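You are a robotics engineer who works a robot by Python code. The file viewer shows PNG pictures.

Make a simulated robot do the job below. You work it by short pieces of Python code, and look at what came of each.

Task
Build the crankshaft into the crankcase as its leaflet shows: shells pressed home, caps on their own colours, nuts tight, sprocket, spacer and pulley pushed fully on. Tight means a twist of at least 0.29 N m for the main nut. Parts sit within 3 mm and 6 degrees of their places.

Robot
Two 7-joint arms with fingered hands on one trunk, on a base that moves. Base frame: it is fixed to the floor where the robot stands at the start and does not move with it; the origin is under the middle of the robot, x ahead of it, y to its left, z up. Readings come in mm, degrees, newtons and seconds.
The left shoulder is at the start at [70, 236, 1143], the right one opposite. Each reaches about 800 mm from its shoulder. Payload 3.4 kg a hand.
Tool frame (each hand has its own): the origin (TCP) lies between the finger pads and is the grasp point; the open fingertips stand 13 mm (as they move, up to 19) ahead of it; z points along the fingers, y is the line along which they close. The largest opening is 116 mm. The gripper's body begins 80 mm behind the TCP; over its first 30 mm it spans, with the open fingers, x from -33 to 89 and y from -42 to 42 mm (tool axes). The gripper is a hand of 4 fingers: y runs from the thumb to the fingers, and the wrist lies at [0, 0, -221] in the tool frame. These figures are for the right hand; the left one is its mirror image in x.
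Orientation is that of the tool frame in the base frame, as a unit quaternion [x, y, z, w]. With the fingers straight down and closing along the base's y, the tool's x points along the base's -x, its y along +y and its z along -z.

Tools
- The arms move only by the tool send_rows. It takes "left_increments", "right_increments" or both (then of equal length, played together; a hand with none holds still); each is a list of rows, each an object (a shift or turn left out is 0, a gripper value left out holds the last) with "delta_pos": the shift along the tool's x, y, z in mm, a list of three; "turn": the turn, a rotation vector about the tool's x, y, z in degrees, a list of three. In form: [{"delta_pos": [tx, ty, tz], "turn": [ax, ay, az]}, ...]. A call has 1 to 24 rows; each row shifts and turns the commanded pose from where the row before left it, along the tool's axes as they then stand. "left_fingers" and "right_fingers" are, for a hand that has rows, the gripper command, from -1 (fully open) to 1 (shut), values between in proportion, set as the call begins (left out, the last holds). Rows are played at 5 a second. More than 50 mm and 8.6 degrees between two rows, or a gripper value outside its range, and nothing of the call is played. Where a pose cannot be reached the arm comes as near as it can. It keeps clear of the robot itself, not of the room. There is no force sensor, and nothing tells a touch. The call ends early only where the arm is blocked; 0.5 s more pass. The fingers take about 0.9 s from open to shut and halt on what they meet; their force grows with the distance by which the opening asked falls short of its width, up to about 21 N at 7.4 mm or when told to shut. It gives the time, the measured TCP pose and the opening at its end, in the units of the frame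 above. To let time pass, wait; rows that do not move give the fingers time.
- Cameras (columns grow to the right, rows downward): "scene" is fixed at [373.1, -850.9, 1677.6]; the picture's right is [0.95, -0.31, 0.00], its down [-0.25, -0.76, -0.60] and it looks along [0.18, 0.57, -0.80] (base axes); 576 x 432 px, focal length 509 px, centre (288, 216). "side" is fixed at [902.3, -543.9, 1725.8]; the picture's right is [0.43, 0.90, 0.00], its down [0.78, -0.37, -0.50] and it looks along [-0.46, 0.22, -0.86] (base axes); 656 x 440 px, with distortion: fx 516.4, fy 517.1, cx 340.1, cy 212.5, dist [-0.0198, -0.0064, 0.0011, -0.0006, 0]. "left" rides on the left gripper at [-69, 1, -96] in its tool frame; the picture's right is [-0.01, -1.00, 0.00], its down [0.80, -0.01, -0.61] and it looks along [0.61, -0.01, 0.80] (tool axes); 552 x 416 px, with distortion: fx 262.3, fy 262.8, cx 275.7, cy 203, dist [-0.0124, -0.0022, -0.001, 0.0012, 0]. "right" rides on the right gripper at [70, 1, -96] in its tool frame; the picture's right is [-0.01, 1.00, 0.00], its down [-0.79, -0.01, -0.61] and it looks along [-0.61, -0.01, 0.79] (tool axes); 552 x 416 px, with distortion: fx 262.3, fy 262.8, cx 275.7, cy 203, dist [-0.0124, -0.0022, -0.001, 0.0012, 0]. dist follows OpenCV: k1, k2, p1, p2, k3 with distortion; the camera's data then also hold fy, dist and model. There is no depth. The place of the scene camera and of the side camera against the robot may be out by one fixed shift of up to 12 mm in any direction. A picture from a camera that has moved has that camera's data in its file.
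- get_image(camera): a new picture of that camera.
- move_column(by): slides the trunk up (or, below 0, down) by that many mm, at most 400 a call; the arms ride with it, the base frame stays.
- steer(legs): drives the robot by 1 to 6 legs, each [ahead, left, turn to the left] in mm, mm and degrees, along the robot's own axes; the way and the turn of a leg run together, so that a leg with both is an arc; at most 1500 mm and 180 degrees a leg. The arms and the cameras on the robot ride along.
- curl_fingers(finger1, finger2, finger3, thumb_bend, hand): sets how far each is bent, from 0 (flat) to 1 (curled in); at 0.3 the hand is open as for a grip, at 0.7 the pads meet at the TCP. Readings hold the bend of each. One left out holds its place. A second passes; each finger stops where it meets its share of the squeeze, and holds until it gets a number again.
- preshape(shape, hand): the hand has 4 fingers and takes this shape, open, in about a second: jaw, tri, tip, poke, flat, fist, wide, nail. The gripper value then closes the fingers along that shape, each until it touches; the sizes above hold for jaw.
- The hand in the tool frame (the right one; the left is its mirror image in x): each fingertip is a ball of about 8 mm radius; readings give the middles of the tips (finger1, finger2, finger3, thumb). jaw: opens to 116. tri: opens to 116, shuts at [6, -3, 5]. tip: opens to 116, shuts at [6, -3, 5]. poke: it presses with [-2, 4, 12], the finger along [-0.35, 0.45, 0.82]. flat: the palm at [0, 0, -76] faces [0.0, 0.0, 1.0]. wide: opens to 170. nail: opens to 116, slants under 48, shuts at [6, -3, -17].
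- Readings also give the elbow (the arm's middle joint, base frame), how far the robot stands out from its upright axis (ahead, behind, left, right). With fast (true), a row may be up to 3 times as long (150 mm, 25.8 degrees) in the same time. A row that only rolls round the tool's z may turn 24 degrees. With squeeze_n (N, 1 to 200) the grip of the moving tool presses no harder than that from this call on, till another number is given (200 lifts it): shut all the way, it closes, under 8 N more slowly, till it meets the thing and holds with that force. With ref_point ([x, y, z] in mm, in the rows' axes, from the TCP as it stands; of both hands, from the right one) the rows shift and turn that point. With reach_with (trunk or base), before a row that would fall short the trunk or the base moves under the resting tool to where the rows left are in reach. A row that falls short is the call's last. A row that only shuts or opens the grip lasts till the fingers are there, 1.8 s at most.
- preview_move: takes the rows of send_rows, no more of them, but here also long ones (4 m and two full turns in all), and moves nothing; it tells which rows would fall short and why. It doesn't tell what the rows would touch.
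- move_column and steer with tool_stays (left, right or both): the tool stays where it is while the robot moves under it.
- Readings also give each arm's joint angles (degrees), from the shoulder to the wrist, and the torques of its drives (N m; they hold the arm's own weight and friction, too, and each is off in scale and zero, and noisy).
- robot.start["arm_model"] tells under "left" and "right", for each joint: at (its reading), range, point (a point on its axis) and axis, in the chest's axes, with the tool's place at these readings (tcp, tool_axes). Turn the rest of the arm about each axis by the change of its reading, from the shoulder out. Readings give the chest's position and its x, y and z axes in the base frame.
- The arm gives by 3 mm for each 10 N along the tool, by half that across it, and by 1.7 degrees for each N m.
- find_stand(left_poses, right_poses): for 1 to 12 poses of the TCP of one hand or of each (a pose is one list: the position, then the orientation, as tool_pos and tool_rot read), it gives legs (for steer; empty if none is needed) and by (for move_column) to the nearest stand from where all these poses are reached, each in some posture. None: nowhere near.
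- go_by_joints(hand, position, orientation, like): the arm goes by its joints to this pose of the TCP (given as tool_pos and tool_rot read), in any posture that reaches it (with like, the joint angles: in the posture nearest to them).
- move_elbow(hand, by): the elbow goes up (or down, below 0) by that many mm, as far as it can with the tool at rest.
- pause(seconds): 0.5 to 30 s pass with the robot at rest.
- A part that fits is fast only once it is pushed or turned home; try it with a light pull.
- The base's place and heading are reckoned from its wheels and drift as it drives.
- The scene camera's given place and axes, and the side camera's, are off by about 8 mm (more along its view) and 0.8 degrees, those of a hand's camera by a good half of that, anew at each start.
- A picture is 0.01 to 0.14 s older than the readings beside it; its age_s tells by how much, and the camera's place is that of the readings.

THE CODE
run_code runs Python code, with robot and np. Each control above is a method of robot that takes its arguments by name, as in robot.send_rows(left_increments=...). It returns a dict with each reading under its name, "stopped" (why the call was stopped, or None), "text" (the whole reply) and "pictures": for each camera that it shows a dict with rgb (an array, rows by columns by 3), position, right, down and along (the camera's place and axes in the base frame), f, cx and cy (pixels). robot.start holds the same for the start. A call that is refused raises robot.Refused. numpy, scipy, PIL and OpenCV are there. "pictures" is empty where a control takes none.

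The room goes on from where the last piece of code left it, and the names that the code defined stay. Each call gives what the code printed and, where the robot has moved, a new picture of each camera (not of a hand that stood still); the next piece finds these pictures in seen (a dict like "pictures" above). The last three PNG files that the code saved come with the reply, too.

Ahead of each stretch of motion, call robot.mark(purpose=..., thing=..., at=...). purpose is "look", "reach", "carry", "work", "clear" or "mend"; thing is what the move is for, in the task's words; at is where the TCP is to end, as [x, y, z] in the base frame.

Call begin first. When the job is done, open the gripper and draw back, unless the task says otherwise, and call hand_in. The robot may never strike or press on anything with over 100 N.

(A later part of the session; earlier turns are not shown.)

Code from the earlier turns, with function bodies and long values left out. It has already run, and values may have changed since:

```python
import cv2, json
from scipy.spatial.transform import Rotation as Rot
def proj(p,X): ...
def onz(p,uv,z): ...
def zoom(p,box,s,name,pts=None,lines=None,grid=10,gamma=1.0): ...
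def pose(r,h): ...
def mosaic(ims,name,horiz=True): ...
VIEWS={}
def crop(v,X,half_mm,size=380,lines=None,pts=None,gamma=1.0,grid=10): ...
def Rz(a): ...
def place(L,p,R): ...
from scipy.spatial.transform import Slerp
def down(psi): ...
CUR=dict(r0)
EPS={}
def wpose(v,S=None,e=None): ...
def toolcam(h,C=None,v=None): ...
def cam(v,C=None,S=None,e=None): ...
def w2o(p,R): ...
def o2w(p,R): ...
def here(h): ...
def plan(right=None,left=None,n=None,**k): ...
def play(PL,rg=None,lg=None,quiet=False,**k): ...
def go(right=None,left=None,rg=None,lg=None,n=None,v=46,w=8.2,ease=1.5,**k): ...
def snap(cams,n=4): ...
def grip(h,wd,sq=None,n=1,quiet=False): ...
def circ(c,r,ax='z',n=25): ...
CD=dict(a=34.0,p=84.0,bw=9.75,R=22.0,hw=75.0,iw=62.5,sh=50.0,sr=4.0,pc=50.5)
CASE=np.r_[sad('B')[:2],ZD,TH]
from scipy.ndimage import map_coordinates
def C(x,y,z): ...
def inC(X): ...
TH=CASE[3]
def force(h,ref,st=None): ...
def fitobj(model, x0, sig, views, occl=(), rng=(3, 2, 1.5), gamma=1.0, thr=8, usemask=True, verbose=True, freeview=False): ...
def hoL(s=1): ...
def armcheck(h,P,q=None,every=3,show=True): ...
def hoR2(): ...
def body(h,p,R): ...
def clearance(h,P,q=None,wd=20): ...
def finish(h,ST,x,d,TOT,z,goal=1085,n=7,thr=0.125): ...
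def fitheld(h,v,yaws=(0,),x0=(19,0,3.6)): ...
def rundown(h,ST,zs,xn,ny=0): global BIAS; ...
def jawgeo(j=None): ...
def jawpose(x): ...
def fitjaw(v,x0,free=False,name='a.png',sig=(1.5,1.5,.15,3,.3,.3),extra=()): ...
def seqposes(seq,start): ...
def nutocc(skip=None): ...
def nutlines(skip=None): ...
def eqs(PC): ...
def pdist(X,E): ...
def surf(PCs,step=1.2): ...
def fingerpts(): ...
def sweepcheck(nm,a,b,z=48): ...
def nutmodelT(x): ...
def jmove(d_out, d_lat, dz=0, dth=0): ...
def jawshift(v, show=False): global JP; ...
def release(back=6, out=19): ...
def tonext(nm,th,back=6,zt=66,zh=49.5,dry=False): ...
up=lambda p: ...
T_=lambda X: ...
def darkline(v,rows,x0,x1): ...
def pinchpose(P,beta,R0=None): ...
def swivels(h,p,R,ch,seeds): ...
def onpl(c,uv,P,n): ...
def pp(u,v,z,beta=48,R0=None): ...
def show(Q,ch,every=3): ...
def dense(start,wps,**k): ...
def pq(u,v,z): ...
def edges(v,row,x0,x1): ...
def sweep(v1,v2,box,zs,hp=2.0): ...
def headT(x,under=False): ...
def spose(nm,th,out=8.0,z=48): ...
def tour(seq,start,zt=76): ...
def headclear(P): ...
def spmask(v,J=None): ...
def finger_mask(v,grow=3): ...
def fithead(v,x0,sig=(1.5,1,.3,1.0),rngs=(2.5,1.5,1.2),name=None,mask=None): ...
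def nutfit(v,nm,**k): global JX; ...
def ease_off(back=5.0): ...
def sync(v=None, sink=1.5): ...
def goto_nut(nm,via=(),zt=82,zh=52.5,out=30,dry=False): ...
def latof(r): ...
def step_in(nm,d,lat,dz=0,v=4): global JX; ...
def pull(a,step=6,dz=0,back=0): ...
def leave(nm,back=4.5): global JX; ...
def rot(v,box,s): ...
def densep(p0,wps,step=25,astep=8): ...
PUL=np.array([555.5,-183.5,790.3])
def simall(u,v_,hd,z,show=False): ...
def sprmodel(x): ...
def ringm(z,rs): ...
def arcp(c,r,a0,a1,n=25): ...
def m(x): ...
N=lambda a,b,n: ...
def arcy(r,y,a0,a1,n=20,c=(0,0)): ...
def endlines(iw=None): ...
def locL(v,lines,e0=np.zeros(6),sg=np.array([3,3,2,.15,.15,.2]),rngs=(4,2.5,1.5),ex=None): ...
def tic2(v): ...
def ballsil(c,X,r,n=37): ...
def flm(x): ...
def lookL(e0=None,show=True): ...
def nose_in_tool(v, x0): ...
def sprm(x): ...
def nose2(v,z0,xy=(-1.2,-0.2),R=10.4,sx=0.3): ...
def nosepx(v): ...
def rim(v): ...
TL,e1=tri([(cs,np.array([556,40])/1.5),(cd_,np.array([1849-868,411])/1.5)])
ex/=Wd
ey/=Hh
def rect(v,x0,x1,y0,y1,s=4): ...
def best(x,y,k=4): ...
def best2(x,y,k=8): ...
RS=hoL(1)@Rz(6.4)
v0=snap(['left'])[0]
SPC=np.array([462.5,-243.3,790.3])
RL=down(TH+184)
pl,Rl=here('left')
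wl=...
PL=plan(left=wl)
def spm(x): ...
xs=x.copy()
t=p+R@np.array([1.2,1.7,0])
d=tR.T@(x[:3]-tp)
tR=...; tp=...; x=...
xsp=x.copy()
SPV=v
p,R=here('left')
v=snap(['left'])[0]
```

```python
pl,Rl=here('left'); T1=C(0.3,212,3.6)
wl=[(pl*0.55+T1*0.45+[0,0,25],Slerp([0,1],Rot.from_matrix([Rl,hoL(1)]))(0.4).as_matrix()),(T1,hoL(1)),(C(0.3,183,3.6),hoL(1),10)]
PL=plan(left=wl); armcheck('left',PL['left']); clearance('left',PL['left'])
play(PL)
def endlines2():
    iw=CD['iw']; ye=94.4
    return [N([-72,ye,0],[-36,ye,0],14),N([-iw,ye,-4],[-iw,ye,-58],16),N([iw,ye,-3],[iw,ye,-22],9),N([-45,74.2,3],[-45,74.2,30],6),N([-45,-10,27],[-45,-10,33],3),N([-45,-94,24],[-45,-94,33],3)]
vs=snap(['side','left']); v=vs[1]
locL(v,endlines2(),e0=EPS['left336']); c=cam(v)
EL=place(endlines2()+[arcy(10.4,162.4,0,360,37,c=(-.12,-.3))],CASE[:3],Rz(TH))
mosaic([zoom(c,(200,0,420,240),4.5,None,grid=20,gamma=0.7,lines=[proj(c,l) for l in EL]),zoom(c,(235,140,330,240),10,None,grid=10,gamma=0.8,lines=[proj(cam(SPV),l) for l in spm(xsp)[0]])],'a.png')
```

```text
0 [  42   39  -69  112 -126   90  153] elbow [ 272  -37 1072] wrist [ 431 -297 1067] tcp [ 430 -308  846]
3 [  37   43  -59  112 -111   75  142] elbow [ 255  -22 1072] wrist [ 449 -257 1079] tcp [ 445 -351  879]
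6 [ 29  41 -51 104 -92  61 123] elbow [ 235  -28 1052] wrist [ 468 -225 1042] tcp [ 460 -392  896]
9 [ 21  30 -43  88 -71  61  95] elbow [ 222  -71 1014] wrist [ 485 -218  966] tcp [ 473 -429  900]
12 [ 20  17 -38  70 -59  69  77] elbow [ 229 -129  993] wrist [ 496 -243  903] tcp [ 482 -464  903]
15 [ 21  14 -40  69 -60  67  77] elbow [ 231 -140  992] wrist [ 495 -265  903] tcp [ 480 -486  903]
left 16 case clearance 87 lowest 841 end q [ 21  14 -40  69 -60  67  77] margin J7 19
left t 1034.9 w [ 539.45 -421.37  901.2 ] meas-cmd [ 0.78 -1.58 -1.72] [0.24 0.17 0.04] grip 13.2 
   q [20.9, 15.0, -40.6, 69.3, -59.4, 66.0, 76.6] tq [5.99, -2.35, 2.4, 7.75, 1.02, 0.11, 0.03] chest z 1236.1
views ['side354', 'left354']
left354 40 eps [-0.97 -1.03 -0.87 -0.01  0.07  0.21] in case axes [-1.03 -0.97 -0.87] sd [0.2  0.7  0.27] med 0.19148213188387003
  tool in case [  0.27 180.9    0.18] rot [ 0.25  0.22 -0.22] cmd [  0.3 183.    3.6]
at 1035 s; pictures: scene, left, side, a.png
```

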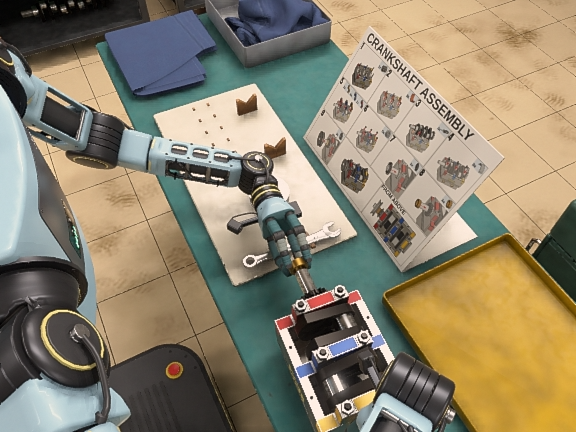

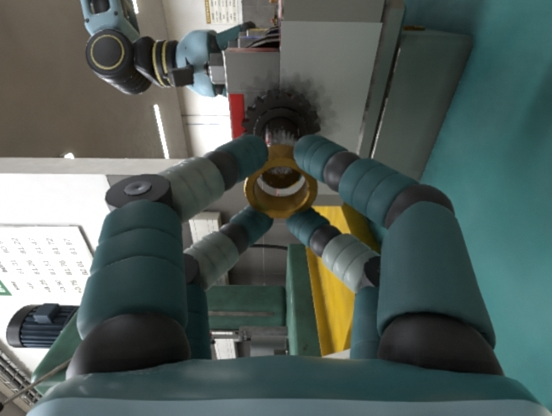

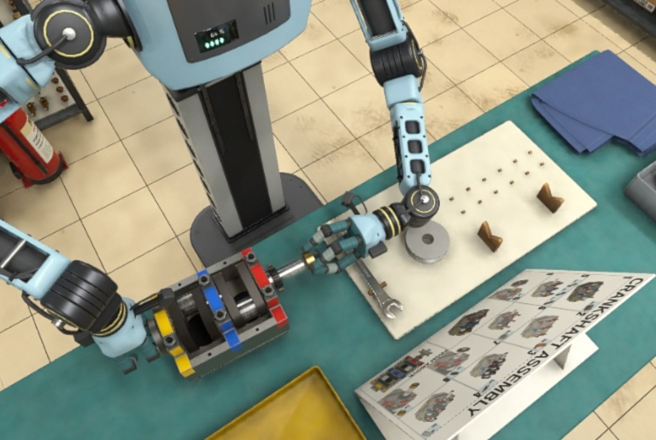

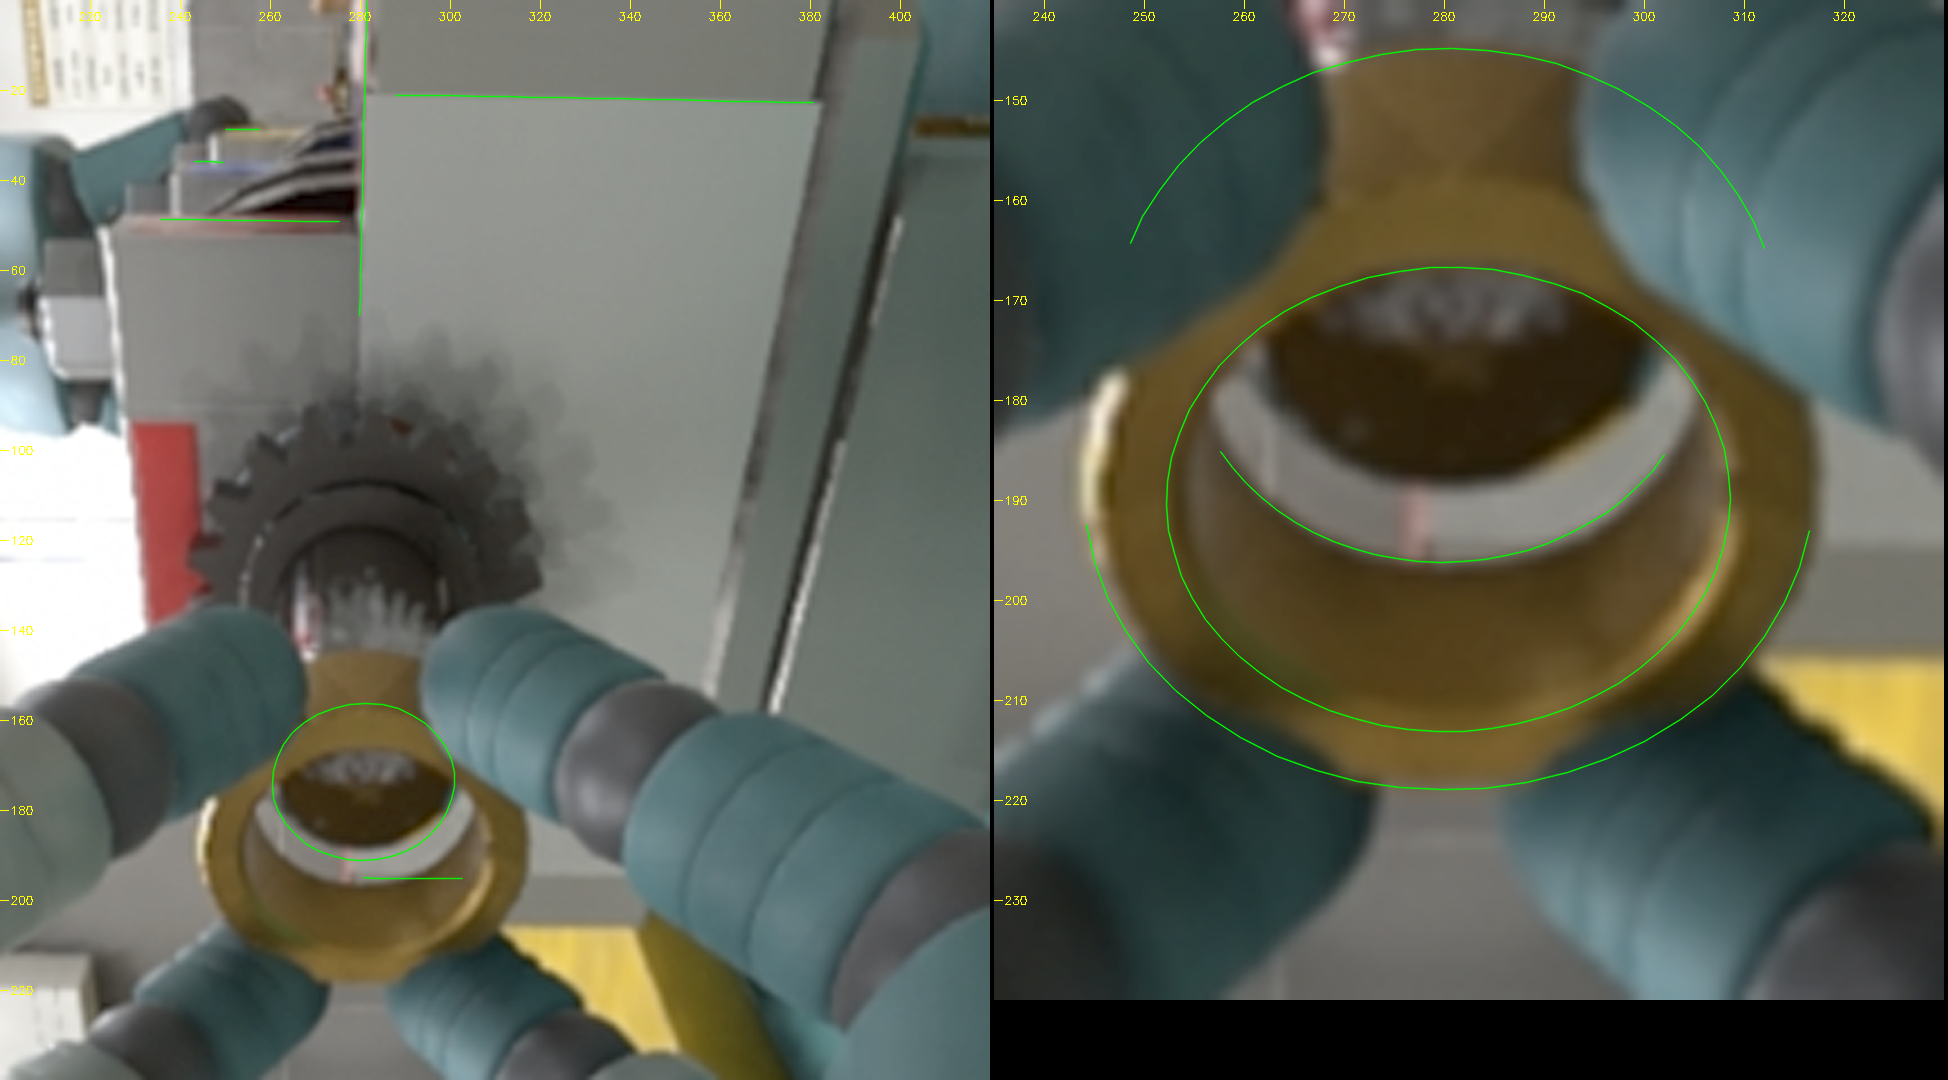

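```python
rL0=dict(CUR); rR1=dict(CUR)
robot.mark(purpose='work',thing='spacer',at=w2o(C(0.5,129,3.3),hoL(1))[0].tolist())
go(left=[(C(0.6,169,3.4),hoL(1))],v=4,ease=1)
F=force('left',rL0); dm=inC(o2w(*pose(CUR,'left'))[0])[1]-169; print(dm,CUR['left_fingertips'])
if dm<0.8:
    go(left=[(C(0.2,135,3.2),hoL(1),9),(C(0.2,124,3.2),hoL(1),3.5)],ease=1,lg=0,squeeze_n=16)
    force('left',rL0); print('meas',inC(o2w(*pose(CUR,'left'))[0]),CUR['left_fingertips'])
vs=snap(['side','left']); v=vs[1]
mosaic([zoom(toolcam('left',v=v),(190,100,375,320),4.5,None,grid=10,gamma=0.7,lines=[proj(cam(SPV),l) for l in spm(xsp)[0]]),crop(vs[0],C(0,125,0),50,800)],'a.png')
```

```text
left t 1036.6 w [ 541.8 -433.5  900.6] meas-cmd [ 1.92  0.26 -2.12] [0.24 0.17 0.2 ] grip 13.3 
   q [21.4, 13.5, -41.5, 68.7, -59.9, 64.7, 76.7] tq [6.25, -3.83, 2.21, 8.17, 1.2, 0.2, 0.03] chest z 1236.1
   push on the world F [ 1.65 -2.19 -0.14] M [-0.25 -0.02 -0.36]
0.11378333701509291 [[-18.7, 13.6, 3.2], [18.0, 11.1, 4.5], [19.4, -10.5, 3.9], [-18.4, -13.1, 4.0]]
left t 1038.9 w [ 544.15 -476.23  899.9 ] meas-cmd [ 1.81  2.46 -2.62] [0.23 0.25 0.12] grip 14.5 
   q [22.7, 8.4, -44.1, 65.8, -61.5, 61.1, 76.4] tq [5.89, -10.91, -0.14, 9.93, 0.82, 0.13, 0.02] chest z 1235.9
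   push on the world F [  5.71 -16.6   -0.6 ] M [ 0.02 -0.01 -1.01]
meas [  2.19 126.32   0.58] [[-18.9, 11.4, 3.0], [19.4, 8.3, 3.5], [18.3, -9.7, 3.2], [-18.9, -13.7, 3.2]]
views ['side355', 'left355']
at 1039 s; pictures: scene, left, side, a.png
```

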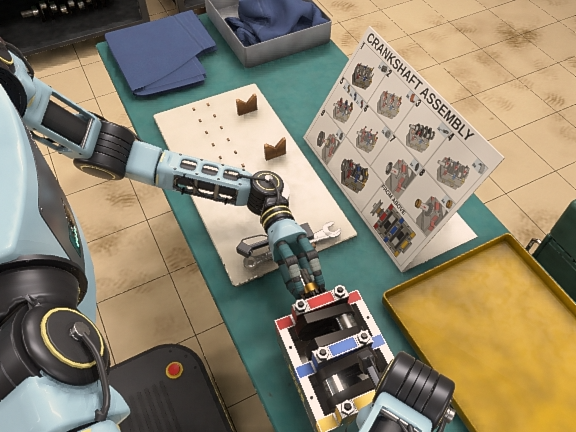

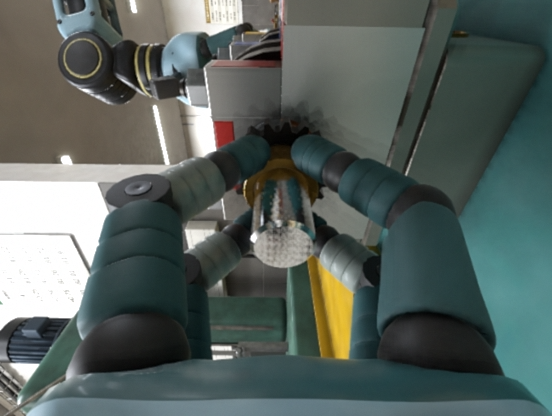

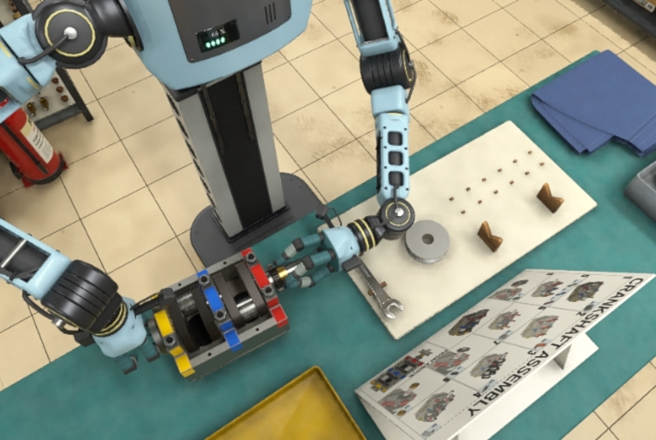

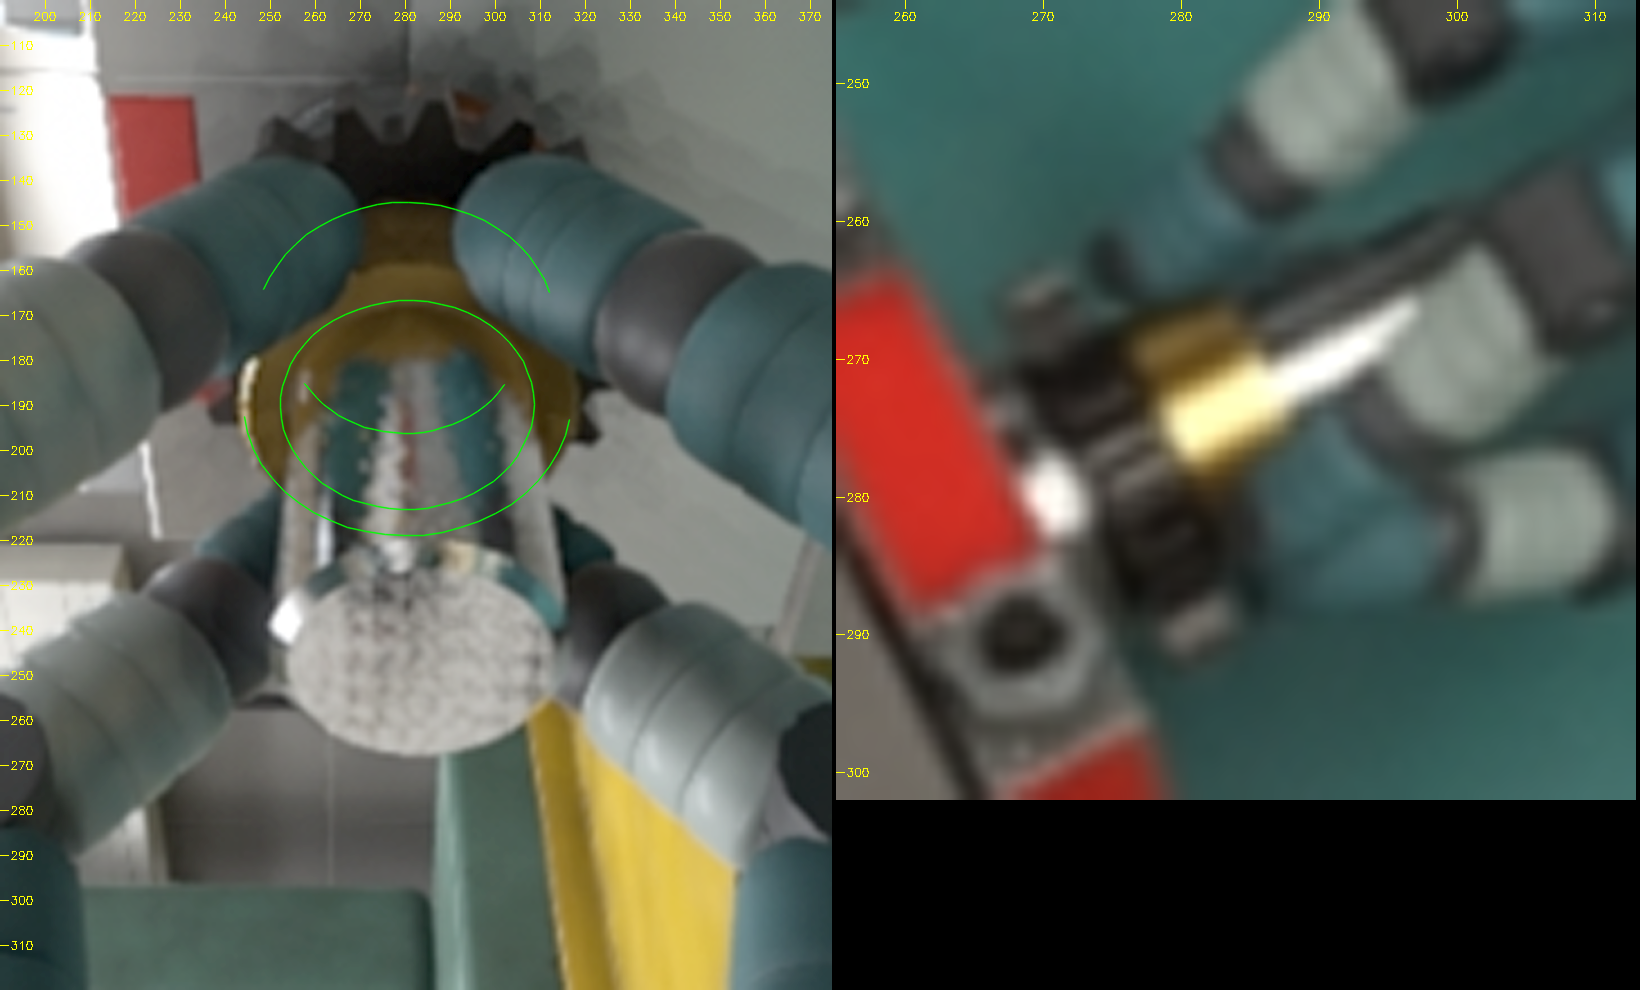

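```python
def nose3(v,uv_far,x=-1.3,R=10.4):
    tc=toolcam('left',v=v); return onpl(tc,np.array(uv_far,float),np.array([x+R,0,0]),np.array([1.,0,0]))
print('nose end in tool',nose3(v,(283,267.7)),'ref',nose3('left347',(282,305.9)))
def phase(v,e=None,yf=110.7,R=26.4):
    # compare a toothed outline with the picture for all phases
    c=cam(v); g=cv2.GaussianBlur(c['rgb'].astype(np.float32).mean(2),(0,0),0.6); fm=finger_mask(v,2); out=[]
    a=np.arange(100,260,1.0); X=np.array([C(-.12+24.6*np.cos(t),yf-7.5,-0.9+24.6*np.sin(t)) for t in np.radians(a)]); u=proj(c,X)
    ok=fm[u[:,1].astype(int),u[:,0].astype(int)]==0; s=map_coordinates(g,[u[:,1]-.5,u[:,0]-.5],order=1); s=s-np.convolve(np.pad(s,10,'edge'),np.ones(21)/21,'valid')
    return a,s,ok
locL(v,[l for l in endlines2()[:2]]+endlines2()[3:],e0=EPS['left337']); locL('left349',endlines2(),e0=EPS['left336'])
ims=[]
for w_,box in (('left349',(235,75,330,170)),(v,(232,105,332,205))):
    c=cam(w_); Ls=[np.array([C(-.12+r*np.cos(t),102.8,-0.9+r*np.sin(t)) for r in (23,29)]) for t in np.radians(np.arange(0,360,20))]+[np.array([C(*q) for q in arcy(26.4,102.8,0,360,60,c=(-.12,-.9))])]
    ims.append(zoom(c,box,9,None,gamma=0.6,lines=[proj(c,l) for l in Ls]))
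mosaic(ims,'a.png')
```

```text
nose end in tool [  9.1   -0.84 -33.38] ref [  9.1   -0.19 -49.17]
left355 35 eps [-1.46  7.16 -0.34  0.01 -0.06  0.15] in case axes [-1.01  7.24 -0.34] sd [0.24 1.48 0.18] med 0.18398480448323967
  tool in case [  0.91 133.6    0.24] rot [ 0.17  0.23 -0.17] cmd [  0.2 124.    3.2]
left349 45 eps [-1.15  1.03 -1.71 -0.    0.05  0.26] in case axes [-1.09  1.1  -1.71] sd [0.21 0.34 0.3 ] med 0.18255167316377757
  tool in case [ -0.98 191.14   0.85] rot [ 0.13  0.36 -0.02] cmd [  0. 190.   5.]
at 1039 s; pictures: a.png
```

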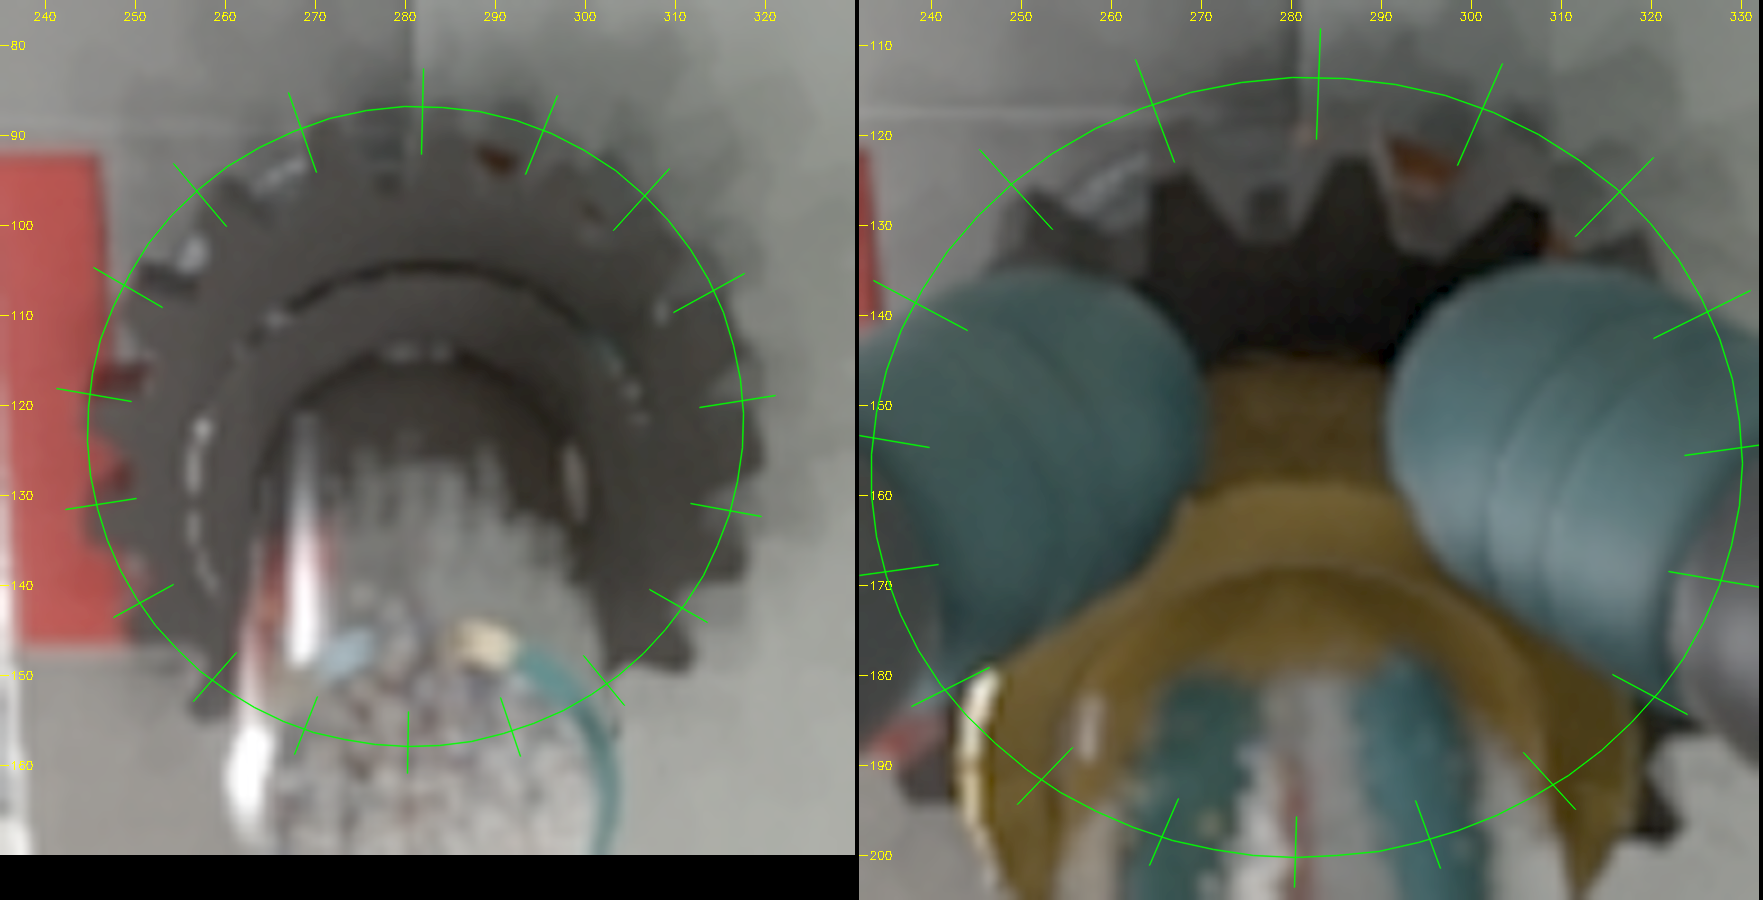

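```python
def rim2(v,r0,r1):
    g=cv2.GaussianBlur(VIEWS[v]['pic']['rgb'].astype(np.float32).mean(2),(0,0),0.5); s=g[r0:r1,278:287].mean(1); d=s[:-1]-s[1:]; k=d[1:-1].argmax()+1; a,b,c=d[k-1:k+2]
    return round(r0+k+1+0.5*(a-c)/(a-2*b+c),2)
print(rim2('left355',255,280))
go(left=[(C(0.2,131,3.2),hoL(1))],v=4,ease=0.6)
force('left',rL0); v=snap(['left'])[0]; print(rim2(v,250,280))
mosaic([zoom(toolcam('left',v=w_),(190,100,375,320),4.5,None,grid=10,gamma=0.7,lines=[proj(cam(SPV),l) for l in spm(xsp)[0]]) for w_ in ('left355',v)],'a.png')
```

```text
267.82
left t 1040.2 w [ 544.29 -473.23  900.9 ] meas-cmd [ 2.44 -1.52 -1.62] [0.24 0.17 0.04] grip 14.0 
   q [22.7, 9.0, -43.9, 66.1, -61.2, 61.5, 76.4] tq [6.04, -3.79, 2.18, 7.85, 1.03, 0.13, 0.01] chest z 1235.0
   push on the world F [ 2.31 -2.56 -1.15] M [-0.29 -0.04 -0.47]
views ['left356']
261.0
at 1040 s; pictures: scene, left, side, a.png
```

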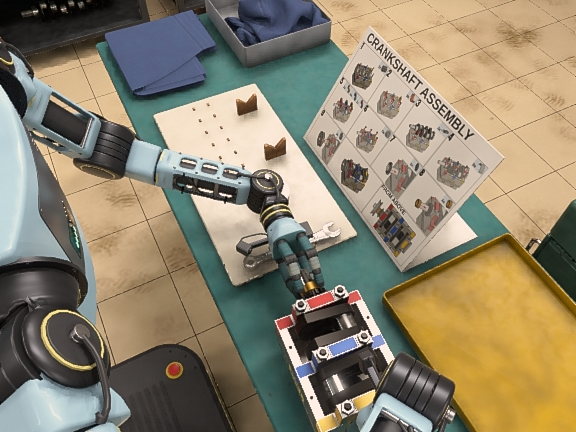

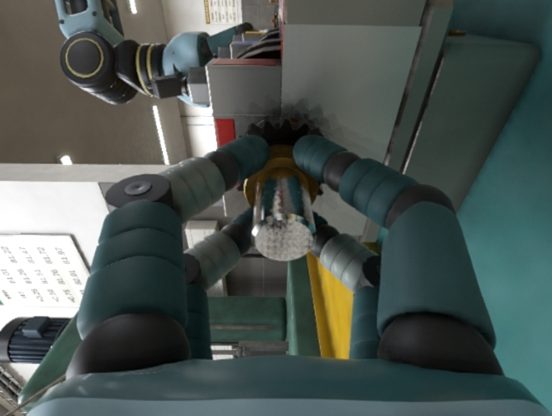

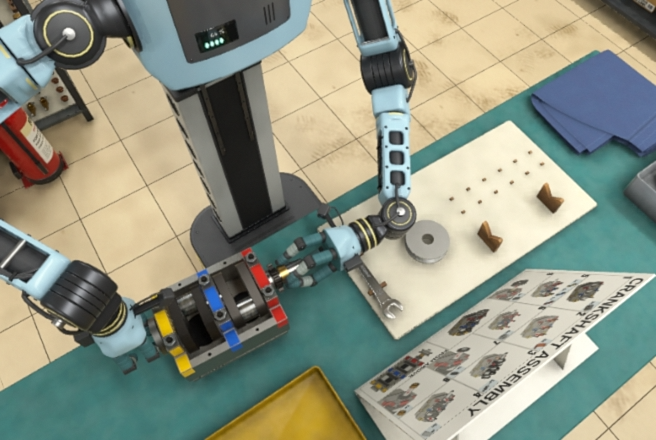

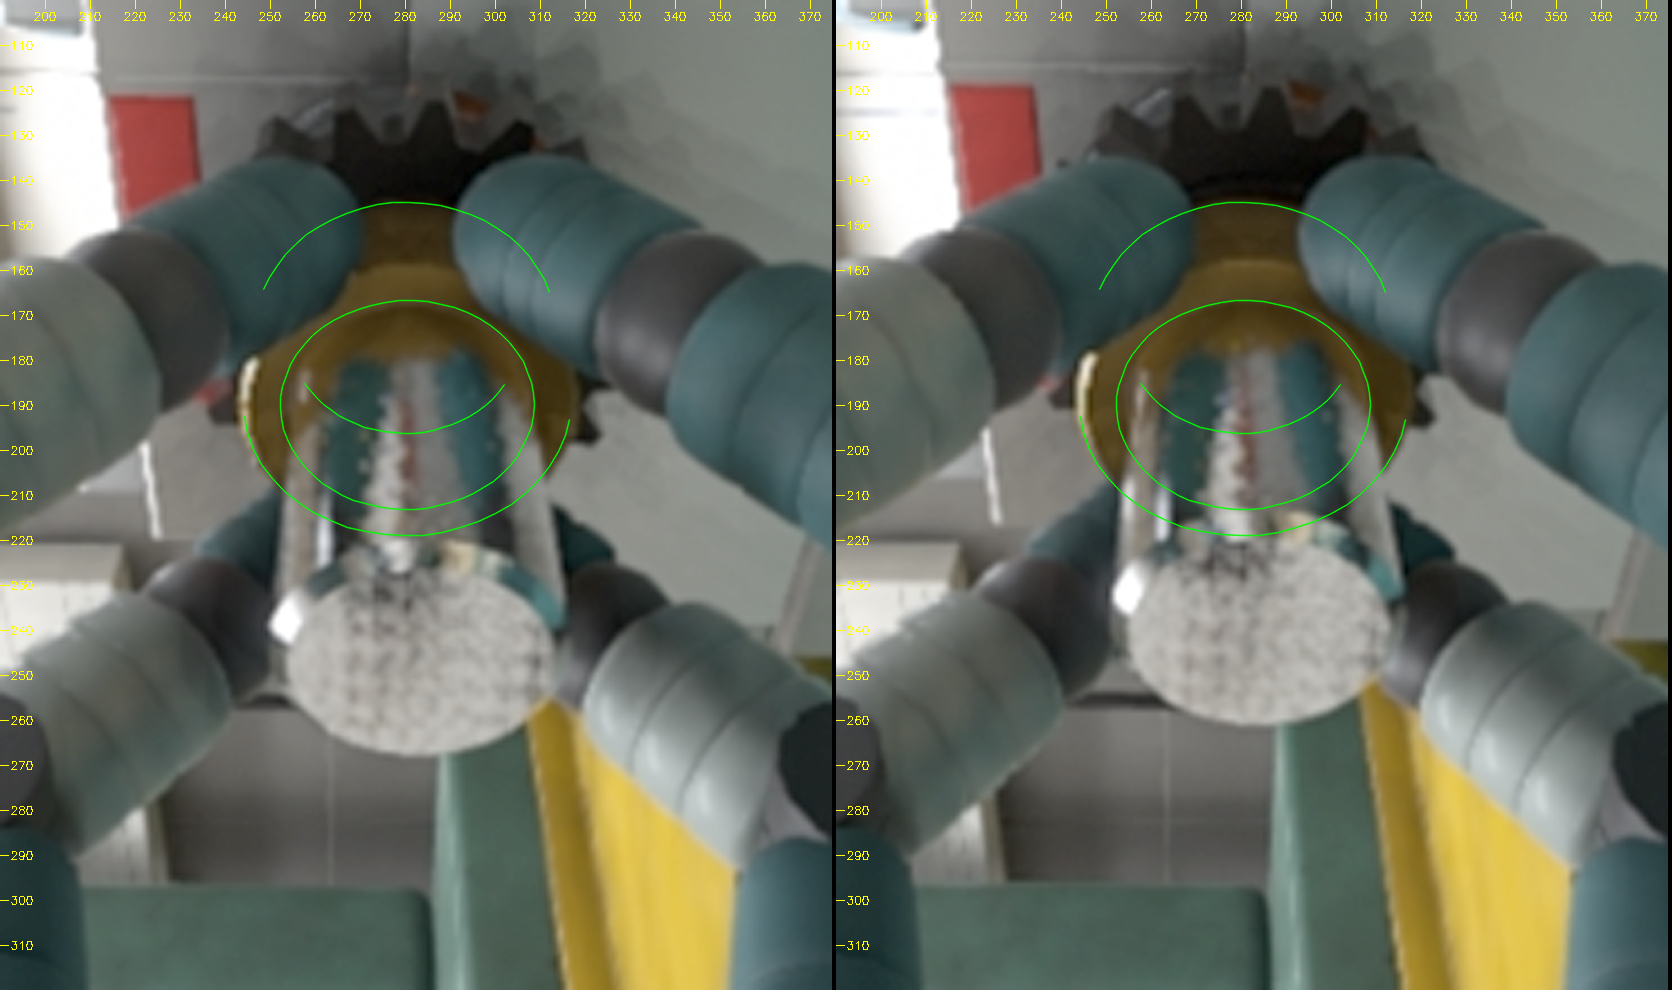

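```python
go(left=[(C(0.2,126.3,3.2),hoL(1))],v=4,ease=0.6)
v1=snap(['left'])[0]; print(rim2(v1,250,280))
robot.mark(purpose='clear',thing='spacer',at=w2o(C(0,188,4),hoL(1))[0].tolist())
grip('left',34)
go(left=[(C(0.2,150,3.2),hoL(1),25),(C(0,188,4),hoL(1))],v=35,ease=1,quiet=True)
v0=snap(['left'])[0]
def pum(x): return [circ([x[0],x[1],x[2]],x[3],n=61),circ([x[0],x[1],x[2]],x[4],n=91)],[]
xp=fitobj(pum,[PUL[0]-2,PUL[1],812.3,12.7,44],[3,3,.5,.3,1],['left350'],rng=(5,2.5,1.5))
mosaic([crop('left350',xp[:3],55,700,lines=pum(xp)[0]),zoom(cam(v0),(200,40,380,220),4.4,None,grid=20,gamma=0.7)],'a.png')
```

```text
left t 1041.3 w [ 542.85 -476.62  900.8 ] meas-cmd [ 0.69 -0.23 -1.72] [0.24 0.17 0.2 ] grip 14.3 
   q [22.7, 8.6, -44.1, 65.8, -61.3, 61.2, 76.3] tq [5.55, -6.79, 1.32, 7.84, 0.83, 0.23, 0.01] chest z 1235.1
views ['left357']
266.88
left t 1042.6 w [ 542.95 -476.42  899.4 ] meas-cmd [ 0.79 -0.03 -3.12] [0.24 0.17 0.2 ] grip 34.0 
   q [22.7, 8.5, -44.2, 65.8, -61.3, 61.1, 76.3] tq [5.87, -3.8, 2.18, 7.54, 0.88, 0.12, 0.01] chest z 1234.6
   tips [[-19.5, 24.3, 4.0], [18.9, 25.2, 4.9], [19.7, -26.0, 3.7], [-19.2, -25.0, 5.0]]
views ['left358']
fit [ 553.6  -184.21  812.23   11.88   43.24] ['left350 85 0.08']
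at 1044 s; pictures: scene, left, side, a.png
```

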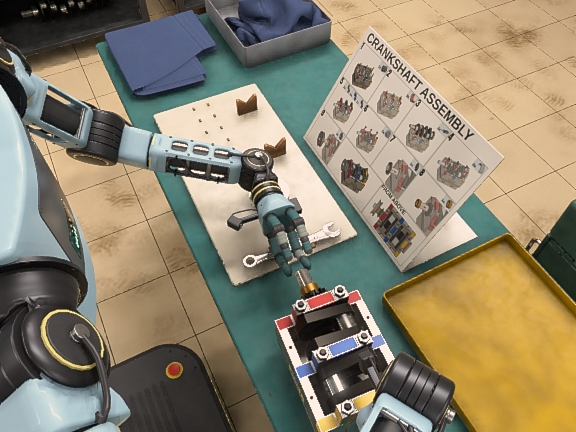

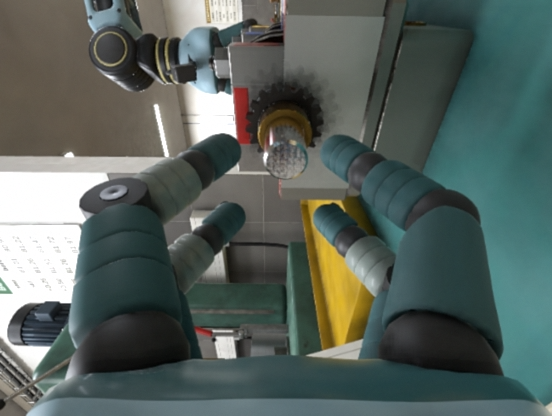

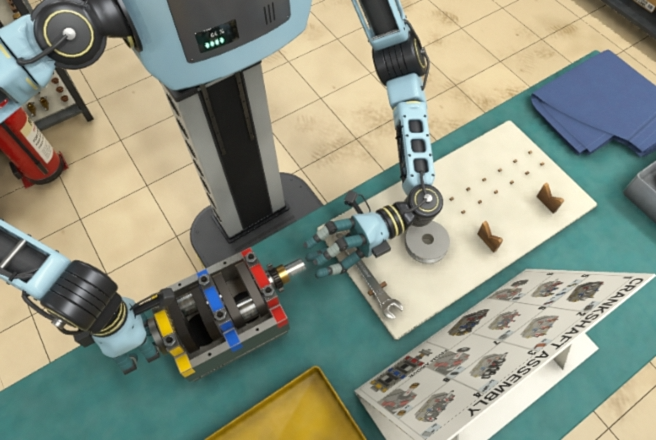

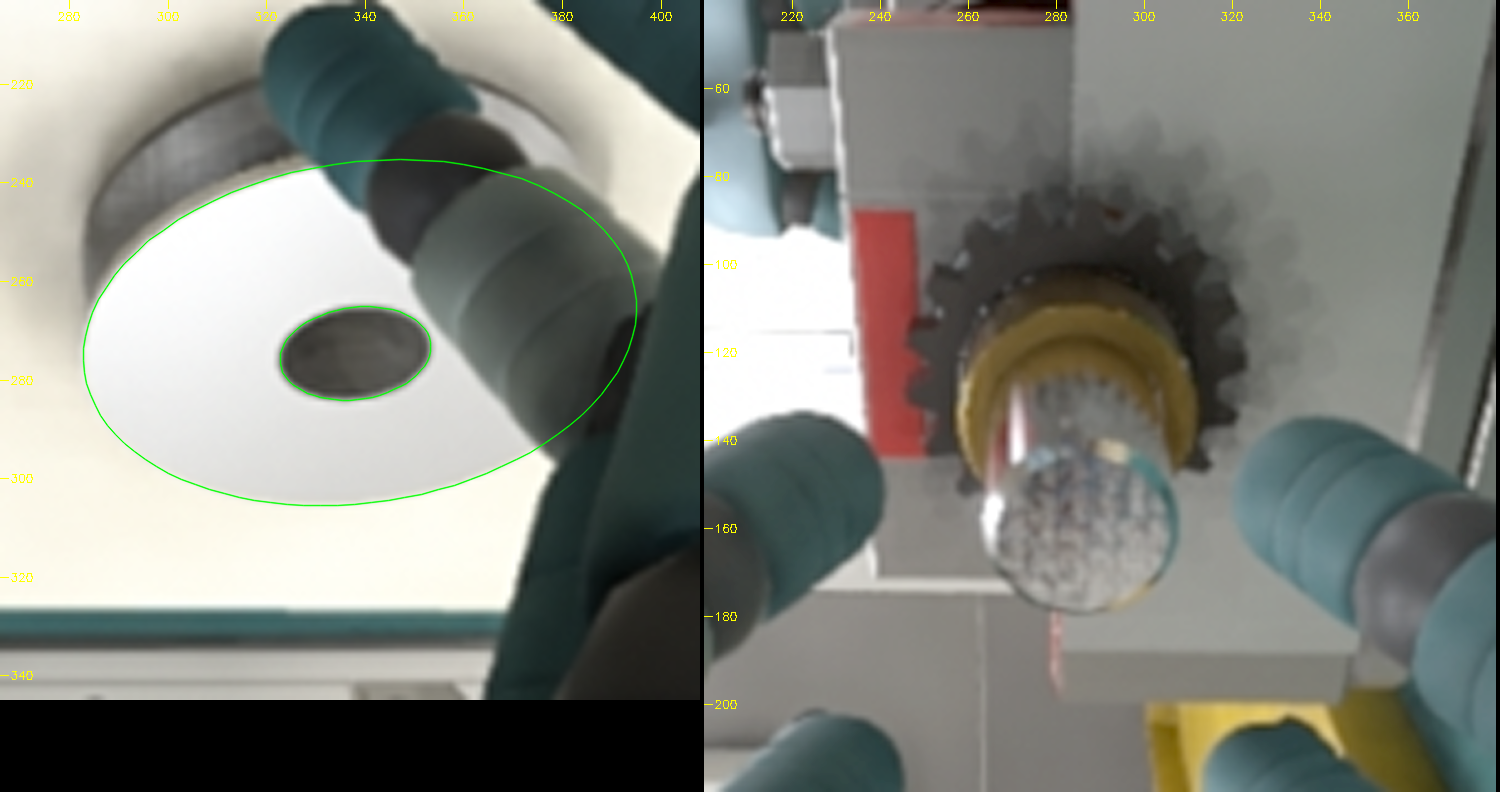

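```python
PUL=np.array([553.8,-184.2,790.3])
robot.mark(purpose='reach',thing='pulley',at=w2o(np.r_[PUL[:2],806],RL)[0].tolist())
pl,Rl=here('left')
wl=[(pl*0.45+0.55*np.r_[PUL[:2],900]+[0,0,10],Slerp([0,1],Rot.from_matrix([Rl,RL]))(0.55).as_matrix()),(np.r_[PUL[:2],882],RL),(np.r_[PUL[:2],852],RL,22)]
PL=plan(left=wl); Q=armcheck('left',PL['left']); clearance('left',PL['left'])
# clearance of the hand to the leaflet's plane
nrm=np.cross(ex,ey); nrm*=np.sign(nrm@(np.array([0,0,1000.])-TL)); print('leaflet',min(((body('left',*o2w(*x))[:,:3]-TL)@nrm-body('left',*o2w(*x))[:,3]).min() for x in PL['left']))
```

```text
0 [ 22  18 -42  73 -60  64  79] elbow [ 233 -122  996] wrist [ 496 -253  914] tcp [ 482 -474  904]
3 [ 30  34 -49  90 -75  60 105] elbow [ 248  -54 1037] wrist [ 504 -216 1006] tcp [ 493 -414  908]
6 [ 42  41 -56  98 -92  68 126] elbow [ 272  -25 1082] wrist [ 512 -213 1081] tcp [ 506 -353  910]
9 [  52   41  -64   97 -107   82  136] elbow [ 295  -28 1106] wrist [ 520 -234 1107] tcp [ 518 -292  893]
12 [  55   37  -71   93 -117   87  139] elbow [ 308  -42 1107] wrist [ 526 -254 1081] tcp [ 525 -254  859]
13 [  54   37  -71   92 -118   87  139] elbow [ 307  -43 1105] wrist [ 526 -254 1073] tcp [ 525 -254  852]
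left 14 case clearance 99 lowest 852 end q [  54   37  -71   92 -118   87  139] margin J6 26
leaflet 162.39426525867566
at 1044 s; pictures: none, as the robot has not moved
```

```python
play(PL,lg=102)
v=snap(['left'])[0]
def pum(x): return [circ([x[0],x[1],x[2]],x[3],n=61),circ([x[0],x[1],x[2]],x[4],n=91),arcp([x[0],x[1],790.3],x[3],-35,50),arcp([x[0],x[1],790.6],x[4],130,245)],[]
x=fitobj(pum,[PUL[0],PUL[1],812.3,12.1,43.6],[3,3,1,.5,.5],[v],rng=(5,2.5,1.5)); tp,tR=wpose(v); print('in tool',tR.T@(x[:3]-tp),'d',x[:3]-tp)
mosaic([crop(v,x[:3],60,800,lines=pum(x)[0]),crop(v,x[:3],20,800)],'a.png')
```

```text
left t 1047.3 w [ 557.46 -184.68  853.3 ] meas-cmd [ 3.67 -0.43  1.3 ] [ 0.01 -0.11 -0.19] grip 102.0 
   q [54.0, 37.2, -70.9, 92.0, -118.3, 86.8, 138.6] tq [7.44, 1.89, 5.1, 3.99, -0.15, -0.05, -0.01] chest z 1235.8
views ['left359']
fit [ 551.44 -183.7   822.78   11.08   40.27] ['left359 175 0.20']
in tool [-5.83 -1.12 29.9 ] d [ -5.92   0.36 -29.91]
at 1047 s; pictures: scene, left, side, a.png
```

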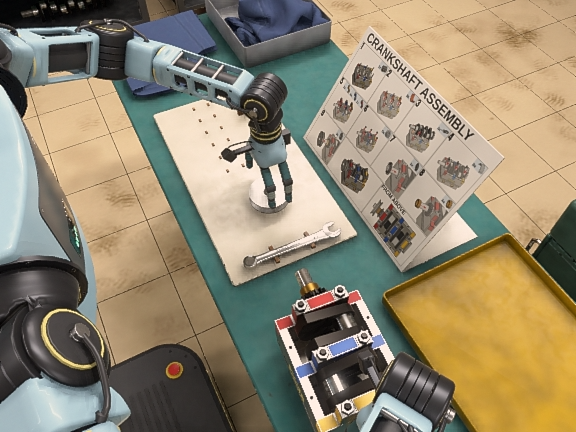

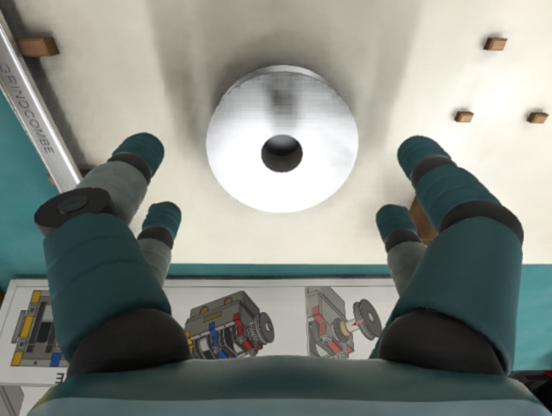

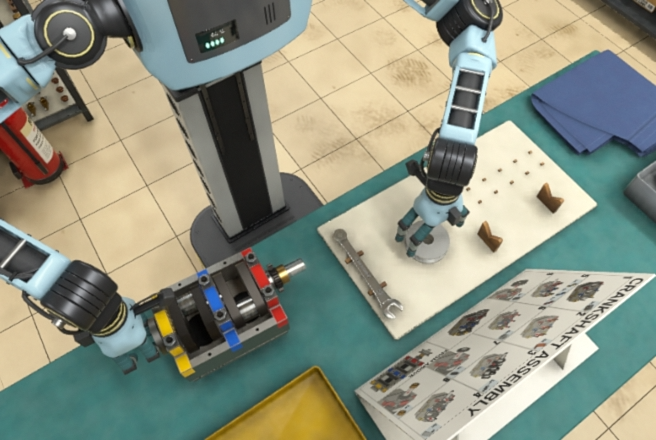

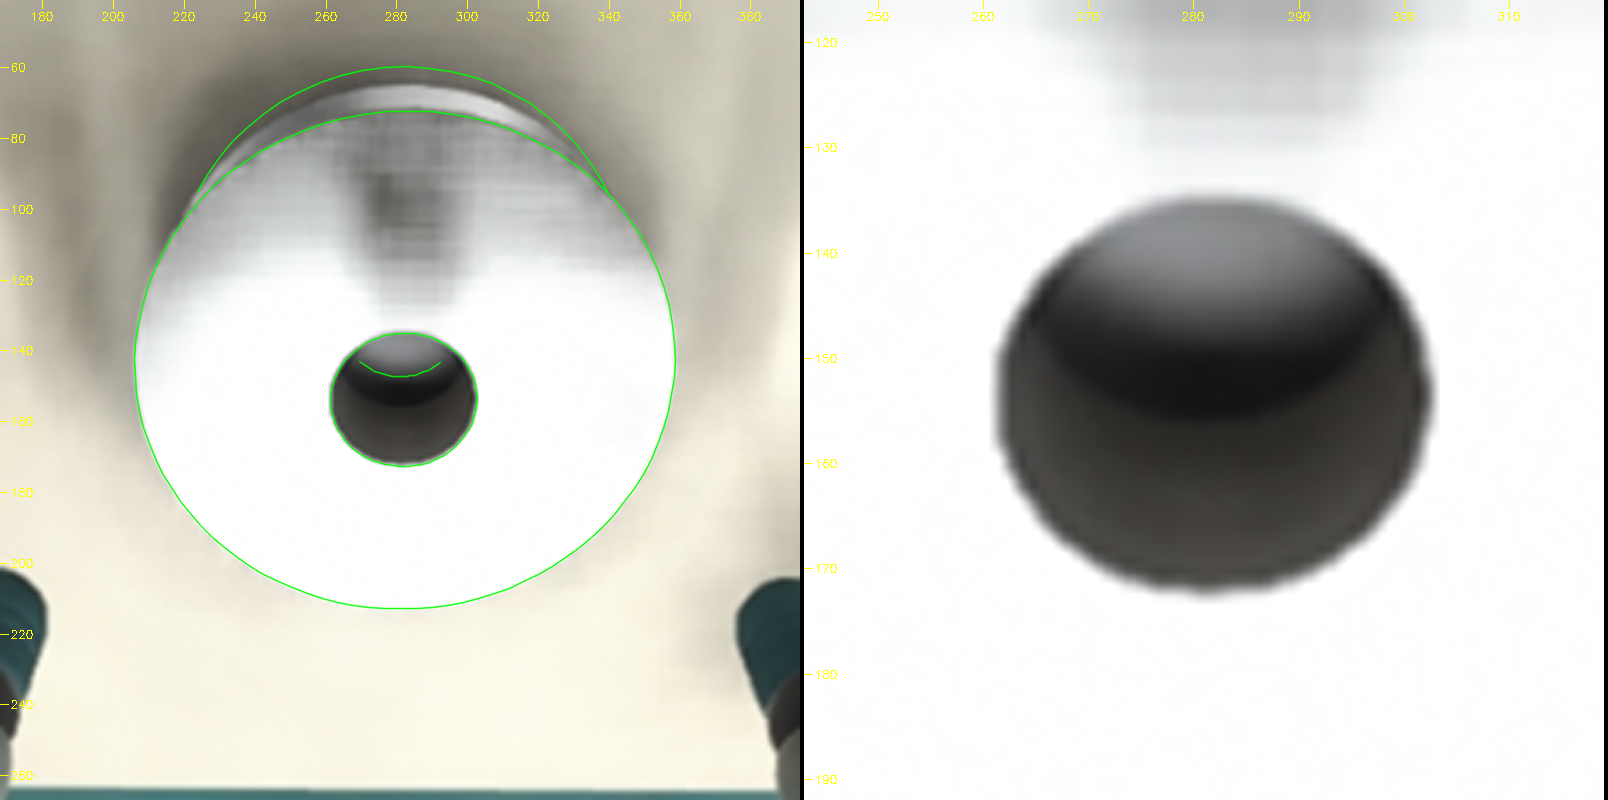

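```python
def pum0(x): return [circ([x[0],x[1],x[2]],x[3],n=61),circ([x[0],x[1],x[2]],x[4],n=91)],[]
g=onz(cam(v),(282,153.6),812.3)
x=fitobj(pum0,[g[0],g[1],812.3,12.0,43.4],[3,3,.02,.5,.5],[v],rng=(3,2,1.5)); tp,tR=wpose(v); print('in tool',tR.T@(x[:3]-tp),'d',x[:3]-tp)
mosaic([crop(v,x[:3],60,800,lines=pum(x)[0]),crop(v,x[:3],20,800,lines=pum(x)[0],gamma=0.6)],'a.png')
```

```text
fit [ 556.68 -182.73  812.3    12.     43.6 ] ['left359 147 0.17']
in tool [-0.52 -1.41 40.39] d [ -0.68   1.33 -40.39]
at 1047 s; pictures: a.png
```

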